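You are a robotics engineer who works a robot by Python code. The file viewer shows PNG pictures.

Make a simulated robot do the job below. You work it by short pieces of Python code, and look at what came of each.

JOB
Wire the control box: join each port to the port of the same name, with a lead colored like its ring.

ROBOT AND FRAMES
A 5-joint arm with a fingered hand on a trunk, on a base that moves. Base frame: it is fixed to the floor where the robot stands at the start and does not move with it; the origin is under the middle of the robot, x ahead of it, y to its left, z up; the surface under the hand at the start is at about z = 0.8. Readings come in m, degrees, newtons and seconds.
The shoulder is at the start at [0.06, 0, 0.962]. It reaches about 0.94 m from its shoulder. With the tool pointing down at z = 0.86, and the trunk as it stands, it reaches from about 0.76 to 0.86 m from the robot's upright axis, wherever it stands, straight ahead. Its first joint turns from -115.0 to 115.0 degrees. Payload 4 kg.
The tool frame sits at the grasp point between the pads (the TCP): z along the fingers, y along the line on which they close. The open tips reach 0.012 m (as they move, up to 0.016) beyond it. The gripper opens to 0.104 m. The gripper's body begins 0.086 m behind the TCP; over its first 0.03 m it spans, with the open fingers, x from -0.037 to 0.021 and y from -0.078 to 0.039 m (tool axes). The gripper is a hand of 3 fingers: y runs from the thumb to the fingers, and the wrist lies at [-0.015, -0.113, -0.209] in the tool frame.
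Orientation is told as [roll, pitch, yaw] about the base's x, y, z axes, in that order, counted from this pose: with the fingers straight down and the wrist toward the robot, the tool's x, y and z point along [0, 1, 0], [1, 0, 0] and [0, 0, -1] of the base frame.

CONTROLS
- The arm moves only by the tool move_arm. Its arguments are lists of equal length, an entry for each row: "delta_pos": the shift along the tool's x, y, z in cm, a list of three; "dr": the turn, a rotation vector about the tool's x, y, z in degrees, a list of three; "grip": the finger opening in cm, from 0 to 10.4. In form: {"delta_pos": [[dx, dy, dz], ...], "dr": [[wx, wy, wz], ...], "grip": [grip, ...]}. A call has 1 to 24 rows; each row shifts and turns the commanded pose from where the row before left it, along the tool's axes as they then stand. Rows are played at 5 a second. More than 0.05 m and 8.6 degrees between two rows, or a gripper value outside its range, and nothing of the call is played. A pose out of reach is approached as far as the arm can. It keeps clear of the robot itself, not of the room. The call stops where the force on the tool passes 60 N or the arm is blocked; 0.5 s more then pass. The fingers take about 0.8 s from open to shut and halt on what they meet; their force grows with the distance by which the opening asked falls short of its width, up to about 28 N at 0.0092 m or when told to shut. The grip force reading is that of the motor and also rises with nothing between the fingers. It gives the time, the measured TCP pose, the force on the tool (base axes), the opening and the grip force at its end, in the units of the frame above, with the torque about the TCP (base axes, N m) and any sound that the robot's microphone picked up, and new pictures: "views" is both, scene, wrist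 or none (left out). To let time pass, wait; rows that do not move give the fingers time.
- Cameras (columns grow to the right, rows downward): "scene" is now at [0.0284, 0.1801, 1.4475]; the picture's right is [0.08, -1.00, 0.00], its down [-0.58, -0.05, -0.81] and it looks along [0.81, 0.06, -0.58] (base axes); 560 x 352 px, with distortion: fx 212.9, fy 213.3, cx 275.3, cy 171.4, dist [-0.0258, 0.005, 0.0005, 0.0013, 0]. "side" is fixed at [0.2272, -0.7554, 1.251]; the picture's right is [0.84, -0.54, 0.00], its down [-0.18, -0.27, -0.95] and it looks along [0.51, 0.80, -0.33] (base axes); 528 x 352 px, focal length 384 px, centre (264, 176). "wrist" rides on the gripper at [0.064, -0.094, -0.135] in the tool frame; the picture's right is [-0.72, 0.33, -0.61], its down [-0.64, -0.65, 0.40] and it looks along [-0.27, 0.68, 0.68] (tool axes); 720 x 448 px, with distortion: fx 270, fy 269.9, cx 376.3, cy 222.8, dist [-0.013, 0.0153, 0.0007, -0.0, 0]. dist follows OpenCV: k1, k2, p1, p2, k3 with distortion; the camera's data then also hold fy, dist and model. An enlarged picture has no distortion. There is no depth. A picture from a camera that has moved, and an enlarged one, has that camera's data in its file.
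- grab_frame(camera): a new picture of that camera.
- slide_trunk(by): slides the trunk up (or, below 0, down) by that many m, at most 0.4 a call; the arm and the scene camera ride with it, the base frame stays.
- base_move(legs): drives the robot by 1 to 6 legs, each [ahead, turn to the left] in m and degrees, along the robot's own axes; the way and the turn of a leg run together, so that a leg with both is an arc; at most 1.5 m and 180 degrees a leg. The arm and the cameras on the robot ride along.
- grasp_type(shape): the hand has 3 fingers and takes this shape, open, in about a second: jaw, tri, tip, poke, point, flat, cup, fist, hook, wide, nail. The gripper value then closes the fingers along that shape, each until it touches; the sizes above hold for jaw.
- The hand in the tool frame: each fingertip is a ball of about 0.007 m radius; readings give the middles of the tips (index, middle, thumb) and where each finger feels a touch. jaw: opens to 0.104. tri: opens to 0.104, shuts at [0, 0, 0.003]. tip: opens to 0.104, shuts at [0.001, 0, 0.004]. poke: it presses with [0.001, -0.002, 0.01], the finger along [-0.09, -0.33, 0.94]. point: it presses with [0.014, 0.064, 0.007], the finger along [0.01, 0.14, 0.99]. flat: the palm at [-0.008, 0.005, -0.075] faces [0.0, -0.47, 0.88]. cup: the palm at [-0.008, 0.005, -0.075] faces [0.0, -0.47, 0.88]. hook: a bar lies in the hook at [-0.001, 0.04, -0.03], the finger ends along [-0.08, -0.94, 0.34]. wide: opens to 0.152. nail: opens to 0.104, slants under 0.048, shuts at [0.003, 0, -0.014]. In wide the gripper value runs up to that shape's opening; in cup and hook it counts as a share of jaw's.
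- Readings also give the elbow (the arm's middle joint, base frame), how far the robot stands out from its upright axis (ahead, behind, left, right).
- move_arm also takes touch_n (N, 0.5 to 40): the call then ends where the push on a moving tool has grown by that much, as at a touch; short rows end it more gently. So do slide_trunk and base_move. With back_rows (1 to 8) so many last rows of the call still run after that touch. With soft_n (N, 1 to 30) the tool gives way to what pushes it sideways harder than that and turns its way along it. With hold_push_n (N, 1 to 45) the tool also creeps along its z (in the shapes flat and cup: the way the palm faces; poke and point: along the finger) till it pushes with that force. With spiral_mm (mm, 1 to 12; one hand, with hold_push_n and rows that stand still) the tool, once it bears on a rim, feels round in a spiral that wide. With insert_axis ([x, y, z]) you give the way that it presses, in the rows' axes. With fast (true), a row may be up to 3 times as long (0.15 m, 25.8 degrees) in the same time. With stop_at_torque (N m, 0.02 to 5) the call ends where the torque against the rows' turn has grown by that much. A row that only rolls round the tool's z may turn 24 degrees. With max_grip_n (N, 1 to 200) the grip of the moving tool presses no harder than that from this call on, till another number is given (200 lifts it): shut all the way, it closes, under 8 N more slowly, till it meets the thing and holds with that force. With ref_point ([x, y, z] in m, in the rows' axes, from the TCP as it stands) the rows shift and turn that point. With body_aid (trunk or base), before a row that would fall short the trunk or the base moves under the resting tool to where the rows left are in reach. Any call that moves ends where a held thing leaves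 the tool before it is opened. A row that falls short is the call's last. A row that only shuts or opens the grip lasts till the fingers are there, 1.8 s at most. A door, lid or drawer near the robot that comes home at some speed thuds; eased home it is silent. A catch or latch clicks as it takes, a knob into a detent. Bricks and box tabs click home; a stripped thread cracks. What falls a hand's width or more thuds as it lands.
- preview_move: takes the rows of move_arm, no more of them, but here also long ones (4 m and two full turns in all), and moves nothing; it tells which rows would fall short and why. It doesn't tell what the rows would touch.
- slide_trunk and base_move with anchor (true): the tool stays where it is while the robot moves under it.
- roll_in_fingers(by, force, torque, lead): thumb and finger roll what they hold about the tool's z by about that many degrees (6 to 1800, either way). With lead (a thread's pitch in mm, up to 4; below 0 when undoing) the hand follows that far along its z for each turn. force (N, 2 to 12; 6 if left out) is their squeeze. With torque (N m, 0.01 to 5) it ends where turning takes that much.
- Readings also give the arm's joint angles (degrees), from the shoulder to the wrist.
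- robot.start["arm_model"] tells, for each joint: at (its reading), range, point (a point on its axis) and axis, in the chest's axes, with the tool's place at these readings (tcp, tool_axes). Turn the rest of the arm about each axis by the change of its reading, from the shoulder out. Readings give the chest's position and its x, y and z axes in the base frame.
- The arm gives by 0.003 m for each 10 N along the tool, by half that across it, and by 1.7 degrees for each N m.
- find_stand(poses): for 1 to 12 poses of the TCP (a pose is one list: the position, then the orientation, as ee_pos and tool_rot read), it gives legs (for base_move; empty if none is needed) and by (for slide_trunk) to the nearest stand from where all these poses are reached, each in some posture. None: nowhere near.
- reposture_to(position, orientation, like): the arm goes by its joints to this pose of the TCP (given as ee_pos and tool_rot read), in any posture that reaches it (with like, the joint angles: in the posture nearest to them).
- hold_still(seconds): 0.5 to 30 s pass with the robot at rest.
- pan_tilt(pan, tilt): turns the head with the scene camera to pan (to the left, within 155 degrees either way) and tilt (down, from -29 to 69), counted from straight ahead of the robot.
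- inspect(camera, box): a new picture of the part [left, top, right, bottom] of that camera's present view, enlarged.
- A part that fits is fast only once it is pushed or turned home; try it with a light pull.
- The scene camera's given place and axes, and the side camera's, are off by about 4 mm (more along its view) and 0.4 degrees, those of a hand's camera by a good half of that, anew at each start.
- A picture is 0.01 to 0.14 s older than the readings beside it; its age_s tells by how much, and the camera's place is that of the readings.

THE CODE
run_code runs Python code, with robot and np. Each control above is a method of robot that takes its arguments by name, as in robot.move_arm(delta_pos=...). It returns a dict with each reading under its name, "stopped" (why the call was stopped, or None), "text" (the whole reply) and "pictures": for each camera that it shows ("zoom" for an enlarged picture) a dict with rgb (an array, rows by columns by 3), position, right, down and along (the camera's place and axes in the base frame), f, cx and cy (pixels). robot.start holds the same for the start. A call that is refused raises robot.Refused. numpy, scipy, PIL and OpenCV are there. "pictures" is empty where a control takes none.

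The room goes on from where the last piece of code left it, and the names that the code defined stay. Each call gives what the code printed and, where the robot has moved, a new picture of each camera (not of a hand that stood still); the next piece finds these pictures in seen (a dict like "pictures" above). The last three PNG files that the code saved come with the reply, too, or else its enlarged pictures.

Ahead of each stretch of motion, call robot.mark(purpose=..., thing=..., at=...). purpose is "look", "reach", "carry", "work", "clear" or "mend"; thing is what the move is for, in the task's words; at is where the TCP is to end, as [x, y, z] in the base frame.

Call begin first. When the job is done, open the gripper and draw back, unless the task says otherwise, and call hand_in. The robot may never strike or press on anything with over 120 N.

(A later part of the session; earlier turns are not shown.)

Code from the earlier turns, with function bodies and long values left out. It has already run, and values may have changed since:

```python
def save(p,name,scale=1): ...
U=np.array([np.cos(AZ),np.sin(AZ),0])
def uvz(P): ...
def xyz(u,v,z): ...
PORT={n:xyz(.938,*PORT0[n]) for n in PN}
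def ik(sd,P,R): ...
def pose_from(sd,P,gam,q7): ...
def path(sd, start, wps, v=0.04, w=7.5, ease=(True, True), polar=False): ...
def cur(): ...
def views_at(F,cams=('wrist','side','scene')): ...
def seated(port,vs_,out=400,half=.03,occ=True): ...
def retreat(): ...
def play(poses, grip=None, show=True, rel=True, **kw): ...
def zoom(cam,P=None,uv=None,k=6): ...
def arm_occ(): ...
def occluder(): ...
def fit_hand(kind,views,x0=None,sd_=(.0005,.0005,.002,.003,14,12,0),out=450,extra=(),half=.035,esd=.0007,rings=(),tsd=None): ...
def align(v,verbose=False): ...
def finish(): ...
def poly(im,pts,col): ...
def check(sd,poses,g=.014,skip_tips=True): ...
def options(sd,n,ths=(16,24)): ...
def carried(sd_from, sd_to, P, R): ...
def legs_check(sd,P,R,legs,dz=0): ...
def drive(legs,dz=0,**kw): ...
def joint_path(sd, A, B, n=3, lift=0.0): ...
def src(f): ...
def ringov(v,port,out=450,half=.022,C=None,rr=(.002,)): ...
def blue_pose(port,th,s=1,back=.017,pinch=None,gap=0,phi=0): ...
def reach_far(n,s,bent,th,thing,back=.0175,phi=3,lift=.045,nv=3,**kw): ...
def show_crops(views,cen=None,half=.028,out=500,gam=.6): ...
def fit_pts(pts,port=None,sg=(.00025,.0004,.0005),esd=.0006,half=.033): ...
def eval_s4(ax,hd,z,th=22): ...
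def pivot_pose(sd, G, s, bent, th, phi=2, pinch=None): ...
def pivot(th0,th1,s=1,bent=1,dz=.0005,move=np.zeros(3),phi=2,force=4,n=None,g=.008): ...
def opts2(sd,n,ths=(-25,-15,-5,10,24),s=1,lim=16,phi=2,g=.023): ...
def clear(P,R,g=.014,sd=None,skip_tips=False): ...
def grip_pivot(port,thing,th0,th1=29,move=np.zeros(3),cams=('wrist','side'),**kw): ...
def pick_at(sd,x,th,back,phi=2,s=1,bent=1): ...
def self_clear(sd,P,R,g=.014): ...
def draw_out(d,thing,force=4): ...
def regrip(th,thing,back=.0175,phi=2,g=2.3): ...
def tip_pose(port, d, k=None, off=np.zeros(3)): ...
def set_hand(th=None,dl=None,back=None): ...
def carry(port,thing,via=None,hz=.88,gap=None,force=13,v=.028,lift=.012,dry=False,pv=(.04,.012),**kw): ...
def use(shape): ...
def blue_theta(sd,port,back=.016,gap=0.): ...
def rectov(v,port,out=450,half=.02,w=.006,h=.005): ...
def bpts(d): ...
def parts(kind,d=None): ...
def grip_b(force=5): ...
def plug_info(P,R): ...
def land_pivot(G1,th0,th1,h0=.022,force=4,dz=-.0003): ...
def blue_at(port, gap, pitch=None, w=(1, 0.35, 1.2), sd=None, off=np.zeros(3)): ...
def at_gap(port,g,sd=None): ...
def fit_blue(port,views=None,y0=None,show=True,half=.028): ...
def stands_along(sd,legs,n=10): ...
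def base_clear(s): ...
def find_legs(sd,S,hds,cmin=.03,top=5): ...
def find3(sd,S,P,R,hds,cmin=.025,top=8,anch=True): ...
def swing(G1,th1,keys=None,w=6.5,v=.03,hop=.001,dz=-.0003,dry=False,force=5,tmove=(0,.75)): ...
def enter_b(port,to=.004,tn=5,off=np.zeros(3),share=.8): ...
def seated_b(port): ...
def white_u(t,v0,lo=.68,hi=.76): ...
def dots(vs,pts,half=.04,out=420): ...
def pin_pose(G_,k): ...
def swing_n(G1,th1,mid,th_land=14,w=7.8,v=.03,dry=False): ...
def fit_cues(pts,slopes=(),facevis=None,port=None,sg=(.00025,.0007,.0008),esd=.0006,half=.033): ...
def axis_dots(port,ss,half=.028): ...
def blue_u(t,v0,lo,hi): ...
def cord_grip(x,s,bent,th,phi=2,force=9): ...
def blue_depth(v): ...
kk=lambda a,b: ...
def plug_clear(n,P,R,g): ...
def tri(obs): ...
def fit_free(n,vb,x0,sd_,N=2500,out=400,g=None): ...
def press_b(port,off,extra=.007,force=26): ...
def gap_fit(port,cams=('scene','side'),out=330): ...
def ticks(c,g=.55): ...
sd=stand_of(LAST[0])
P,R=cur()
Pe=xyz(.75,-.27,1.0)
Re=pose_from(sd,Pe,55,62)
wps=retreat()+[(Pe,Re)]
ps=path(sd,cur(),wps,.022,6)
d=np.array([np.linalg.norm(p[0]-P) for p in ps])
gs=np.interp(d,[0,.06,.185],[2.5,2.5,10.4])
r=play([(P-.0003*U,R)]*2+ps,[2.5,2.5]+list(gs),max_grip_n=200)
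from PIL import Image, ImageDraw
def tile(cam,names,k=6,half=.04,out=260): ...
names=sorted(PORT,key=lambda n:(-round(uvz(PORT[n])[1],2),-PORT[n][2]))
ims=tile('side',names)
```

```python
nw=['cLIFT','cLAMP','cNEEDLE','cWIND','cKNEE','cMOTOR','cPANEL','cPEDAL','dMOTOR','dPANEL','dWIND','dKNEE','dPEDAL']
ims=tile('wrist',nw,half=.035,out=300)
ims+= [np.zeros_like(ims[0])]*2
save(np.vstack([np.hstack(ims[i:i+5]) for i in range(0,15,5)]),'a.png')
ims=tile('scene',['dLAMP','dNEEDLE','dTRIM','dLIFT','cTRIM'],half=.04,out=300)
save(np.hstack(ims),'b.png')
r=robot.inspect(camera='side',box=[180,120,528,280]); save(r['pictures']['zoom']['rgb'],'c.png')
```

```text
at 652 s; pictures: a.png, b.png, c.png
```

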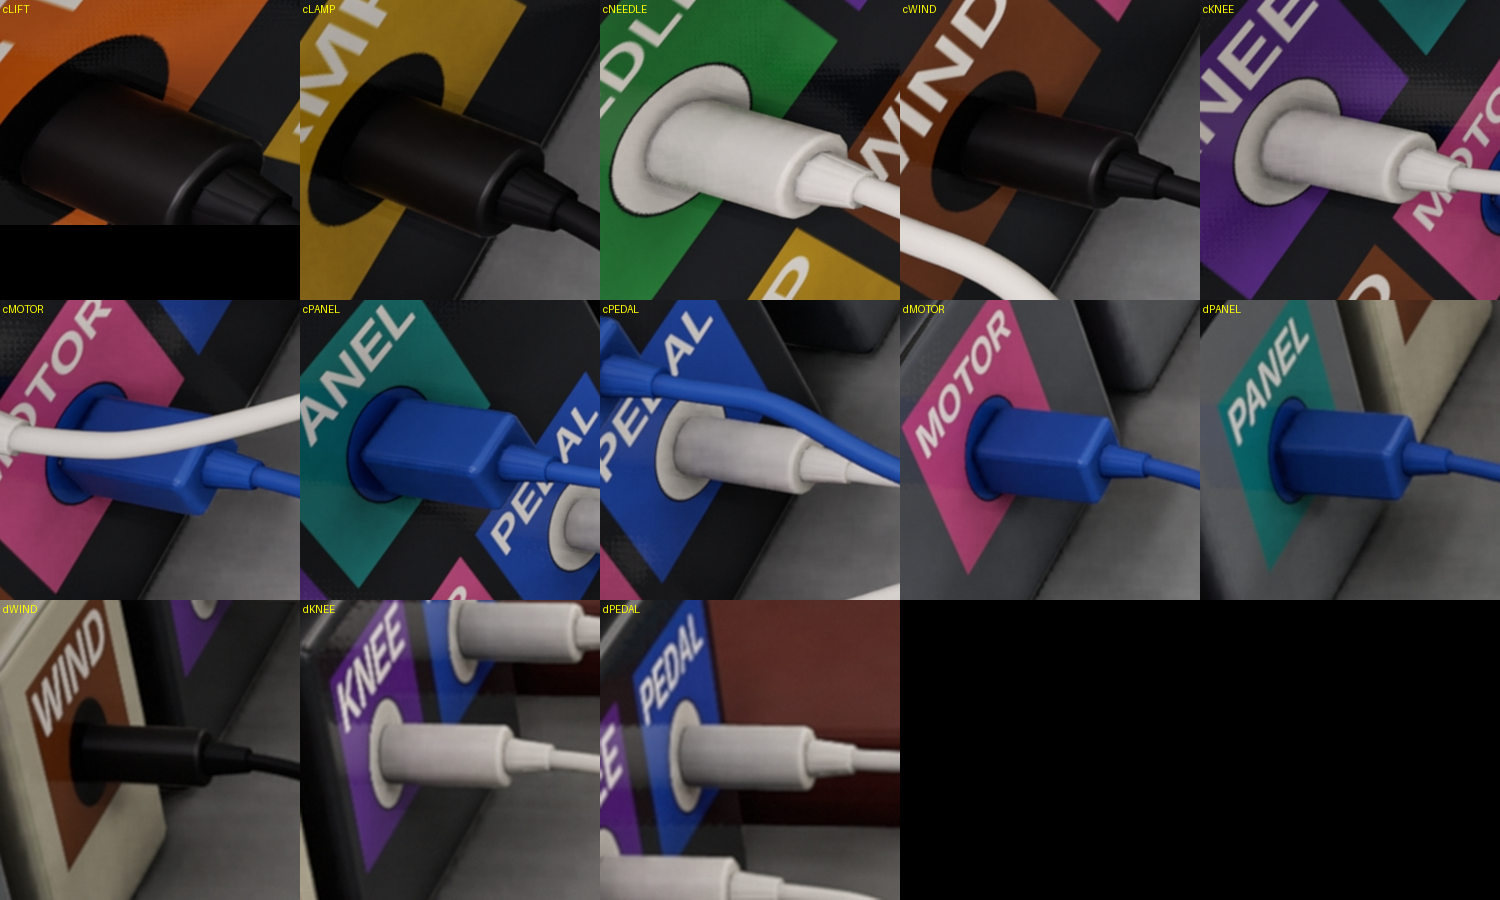

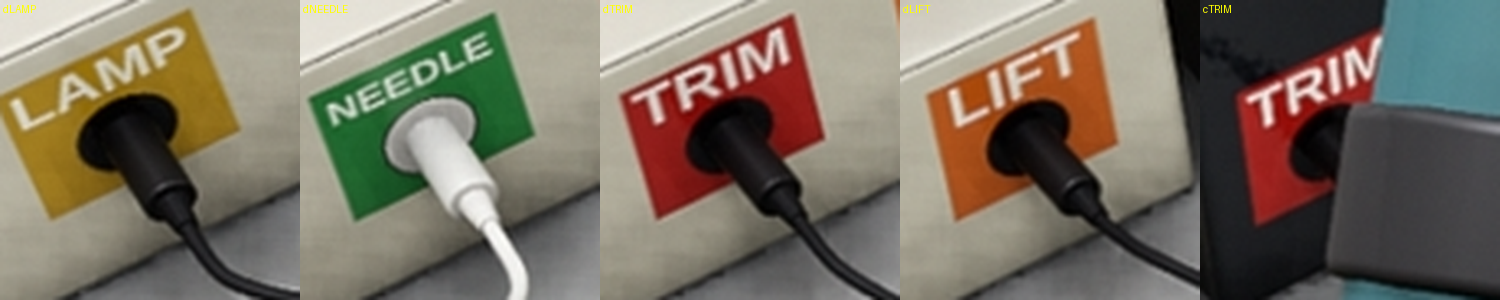

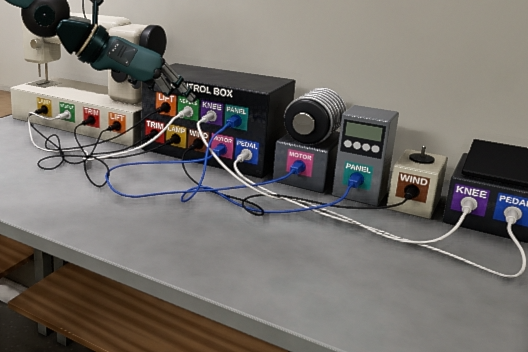

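```python
ims=[]
for n in ['cMOTOR','cPANEL','dMOTOR','dPANEL']:
    try: ims.append(gap_fit(n,('wrist','side')))
    except Exception as e: print(n,e)
save(np.vstack([np.hstack(ims[:2]),np.hstack(ims[2:])]),'a.png')
def mosaic(cam,box,nx,ny):
    l,t,r_,b=box; w=(r_-l)/nx; h=(b-t)/ny
    return np.vstack([np.hstack([robot.inspect(camera=cam,box=[l+i*w,t+j*h,l+(i+1)*w,t+(j+1)*h])['pictures']['zoom']['rgb'] for i in range(nx)]) for j in range(ny)])
m=mosaic('side',[185,135,365,215+0],3,2); print(m.shape); save(m,'b.png')
m=mosaic('side',[300,165,528,279],3,2); print(m.shape); save(m,'c.png')
```

```text
cMOTOR gap 1.9 yaw 0.3 pitch 1.3 [('wrist', 235, 0.4), ('side', 149, 0.27)] [-0.1  0.1 -0.   0. ]
cPANEL gap 2.5 yaw -0.0 pitch -0.0 [('wrist', 228, 0.55), ('side', 150, 0.49)] [-0.   0.9  0.4  0.2]
dMOTOR gap 1.4 yaw -0.5 pitch -0.4 [('wrist', 207, 0.64), ('side', 159, 0.48)] [ 0.   1.   0.3 -0.1]
dPANEL gap 1.0 yaw -0.5 pitch 1.0 [('wrist', 204, 0.54), ('side', 165, 0.42)] [ 0.2  0.8  0.2 -0.5]
(704, 1584, 3)
(704, 1584, 3)
at 661 s; pictures: a.png, b.png, c.png
```

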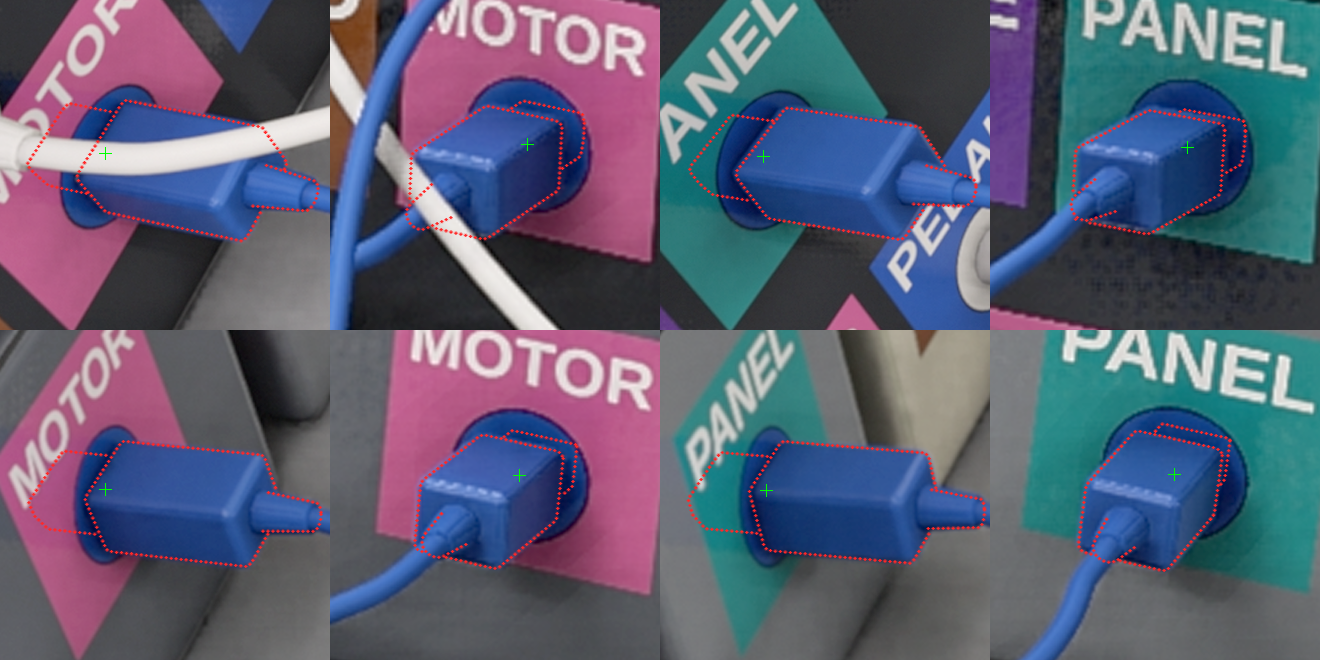

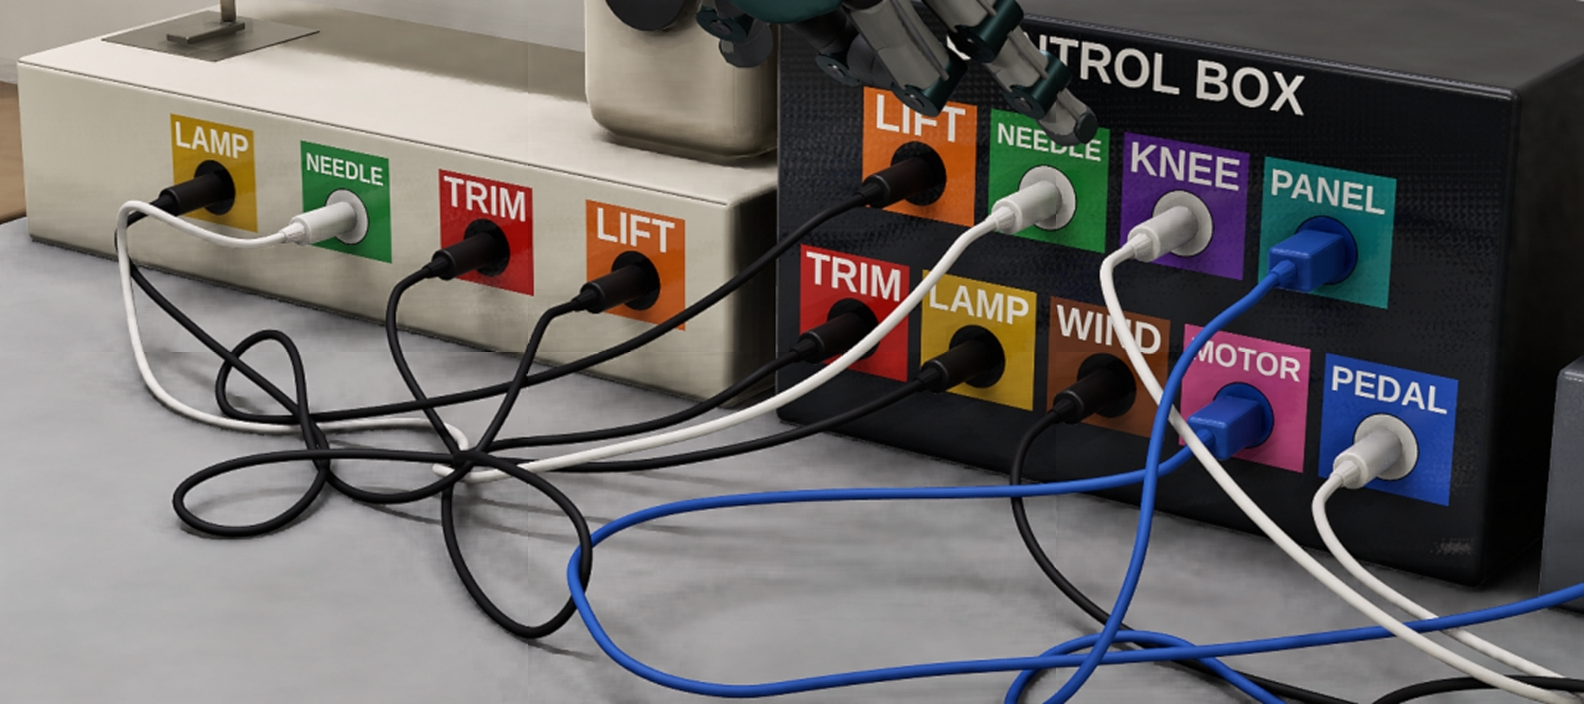

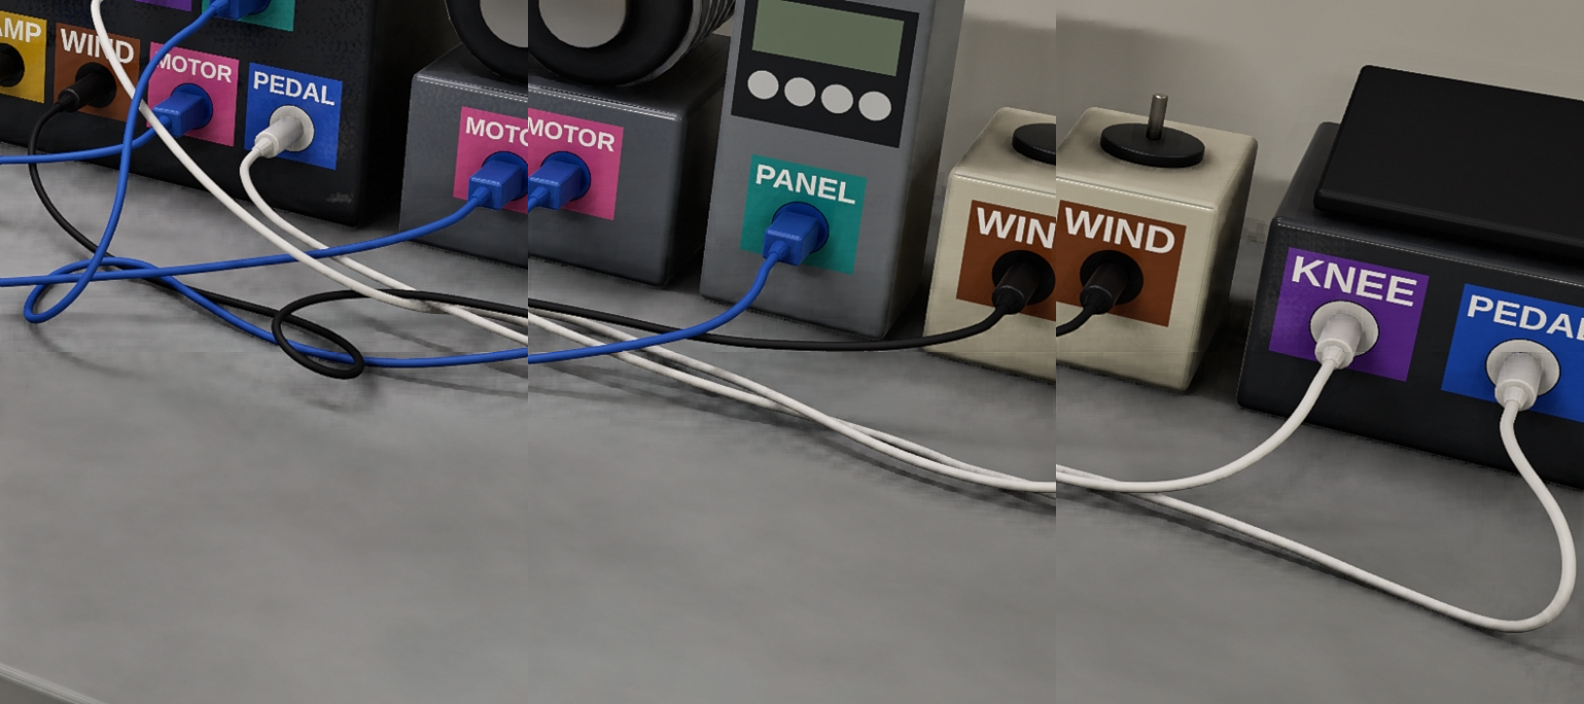

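```python
def big(cam,box,out=1400):
    # one stitched picture from enlarged views, re-projected to the box's own pixel grid
    l,t,r_,b=box; base=robot.grab_frame(camera=cam)['pictures'][cam]; return base
r=robot.inspect(camera='wrist',box=[280,190,420,300]); save(r['pictures']['zoom']['rgb'],'a.png')
r=robot.inspect(camera='wrist',box=[320,115,460,215]); save(r['pictures']['zoom']['rgb'],'b.png')
r=robot.inspect(camera='side',box=[335,195,405,240]); im=r['pictures']['zoom']['rgb']; save(np.array(Image.fromarray(im).resize((im.shape[1]*2,im.shape[0]*2),Image.LANCZOS)),'c.png')
```

```text
at 663 s; pictures: a.png, b.png, c.png
```

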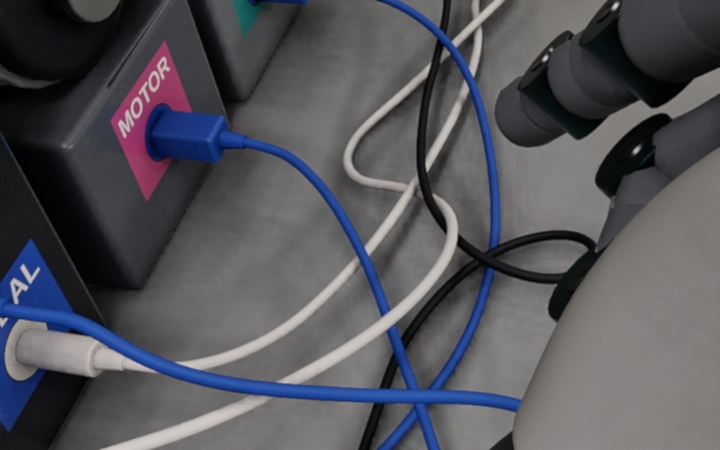

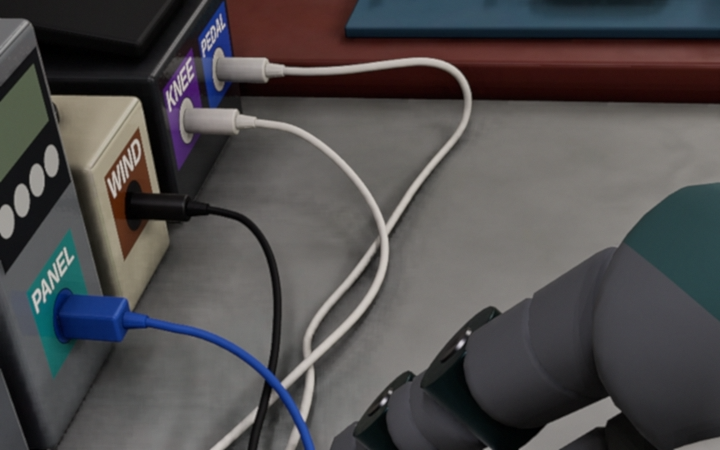

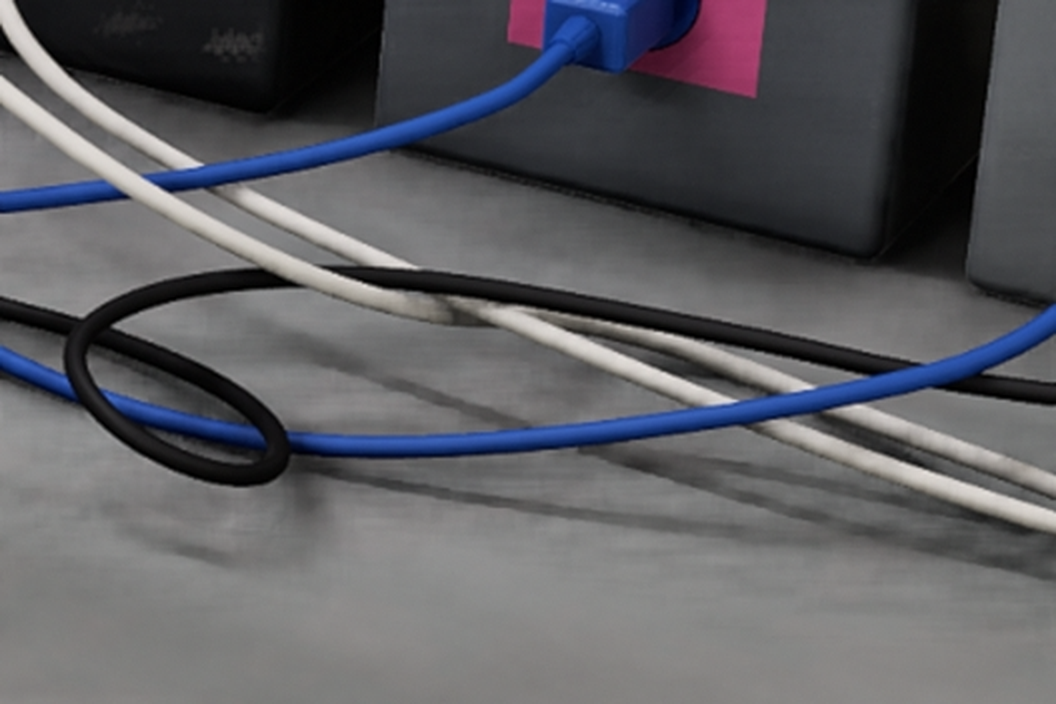

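```python
def up(im,k=2): return np.array(Image.fromarray(im).resize((int(im.shape[1]*k),int(im.shape[0]*k)),Image.LANCZOS))
r=robot.inspect(camera='scene',box=[175,160,265,216]); save(up(r['pictures']['zoom']['rgb'],2.2),'a.png')
r=robot.inspect(camera='side',box=[198,163,262,206]); save(up(r['pictures']['zoom']['rgb'],2.2),'b.png')
ims=tile('wrist',['cMOTOR','cPANEL','dMOTOR'],half=.022,out=500)
g=lambda a:(255*(np.clip(a/255.*1.5,0,1))**.7).astype(np.uint8)
save(g(np.hstack(ims)),'c.png')
```

```text
at 667 s; pictures: a.png, b.png, c.png
```

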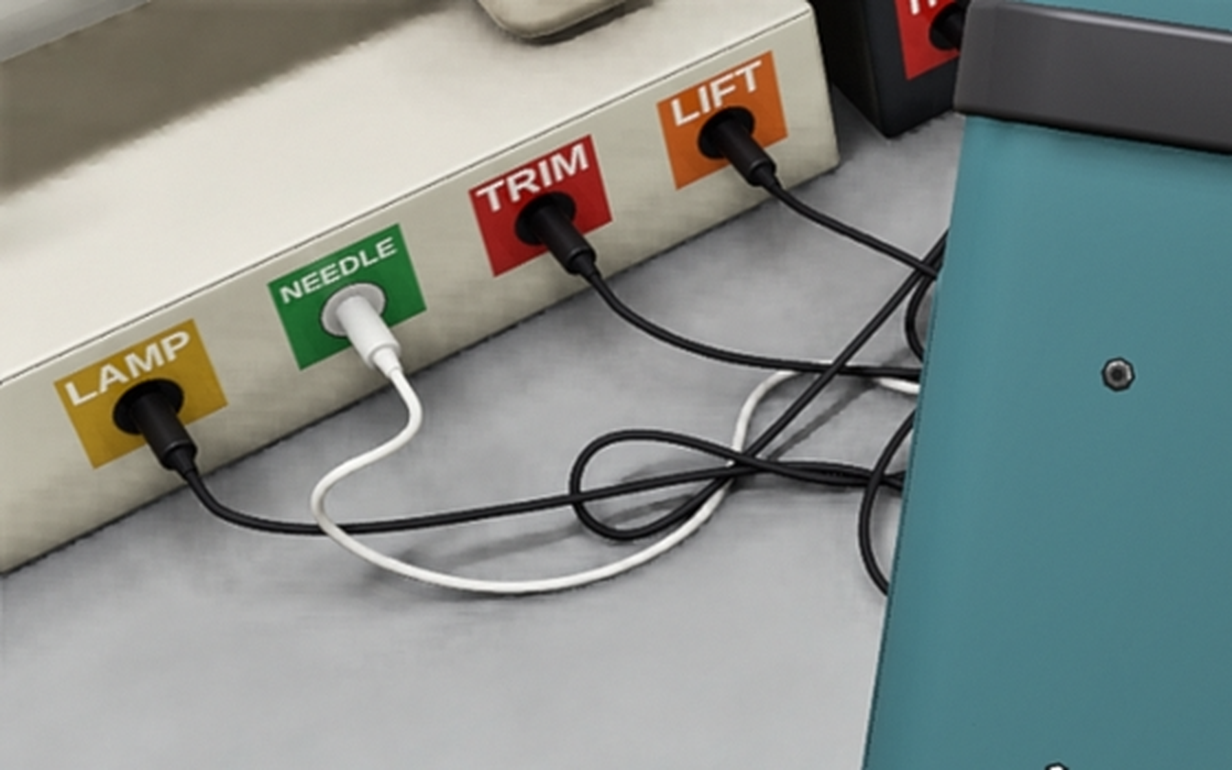

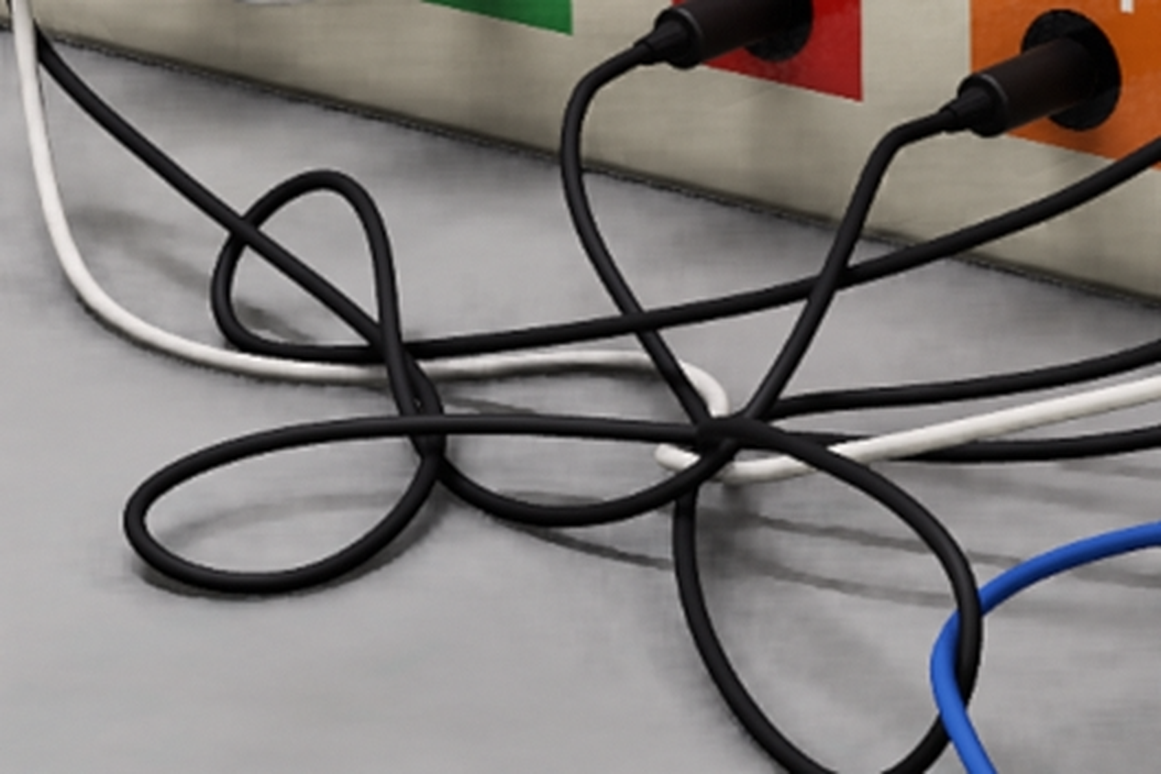

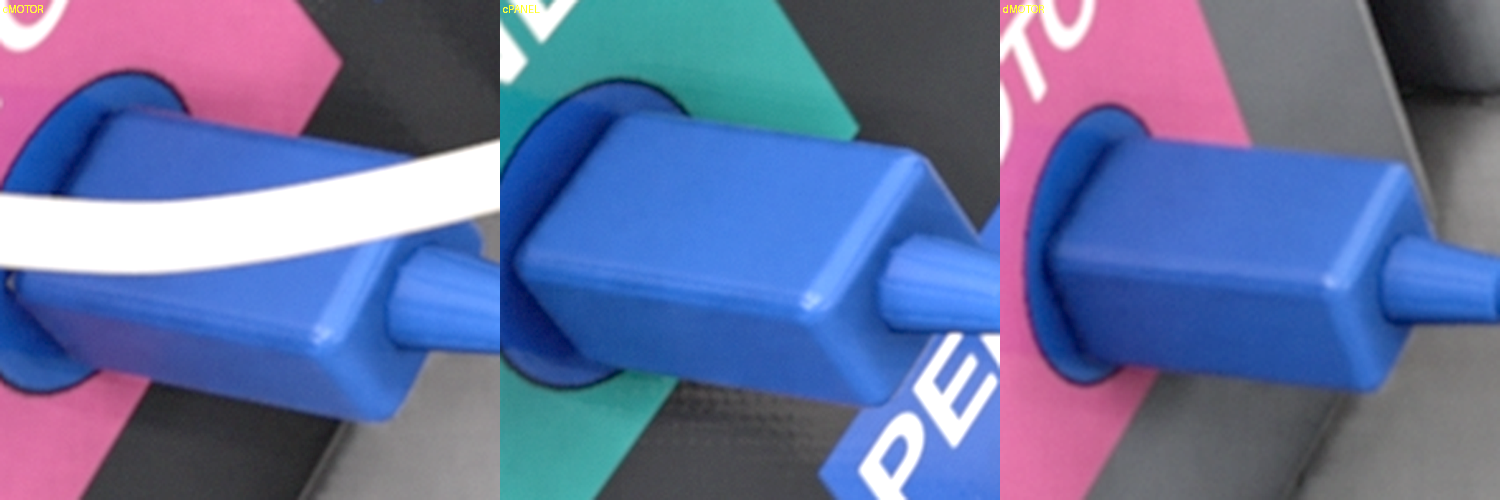

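Request:
hand_in()

```text
Handed in.
```

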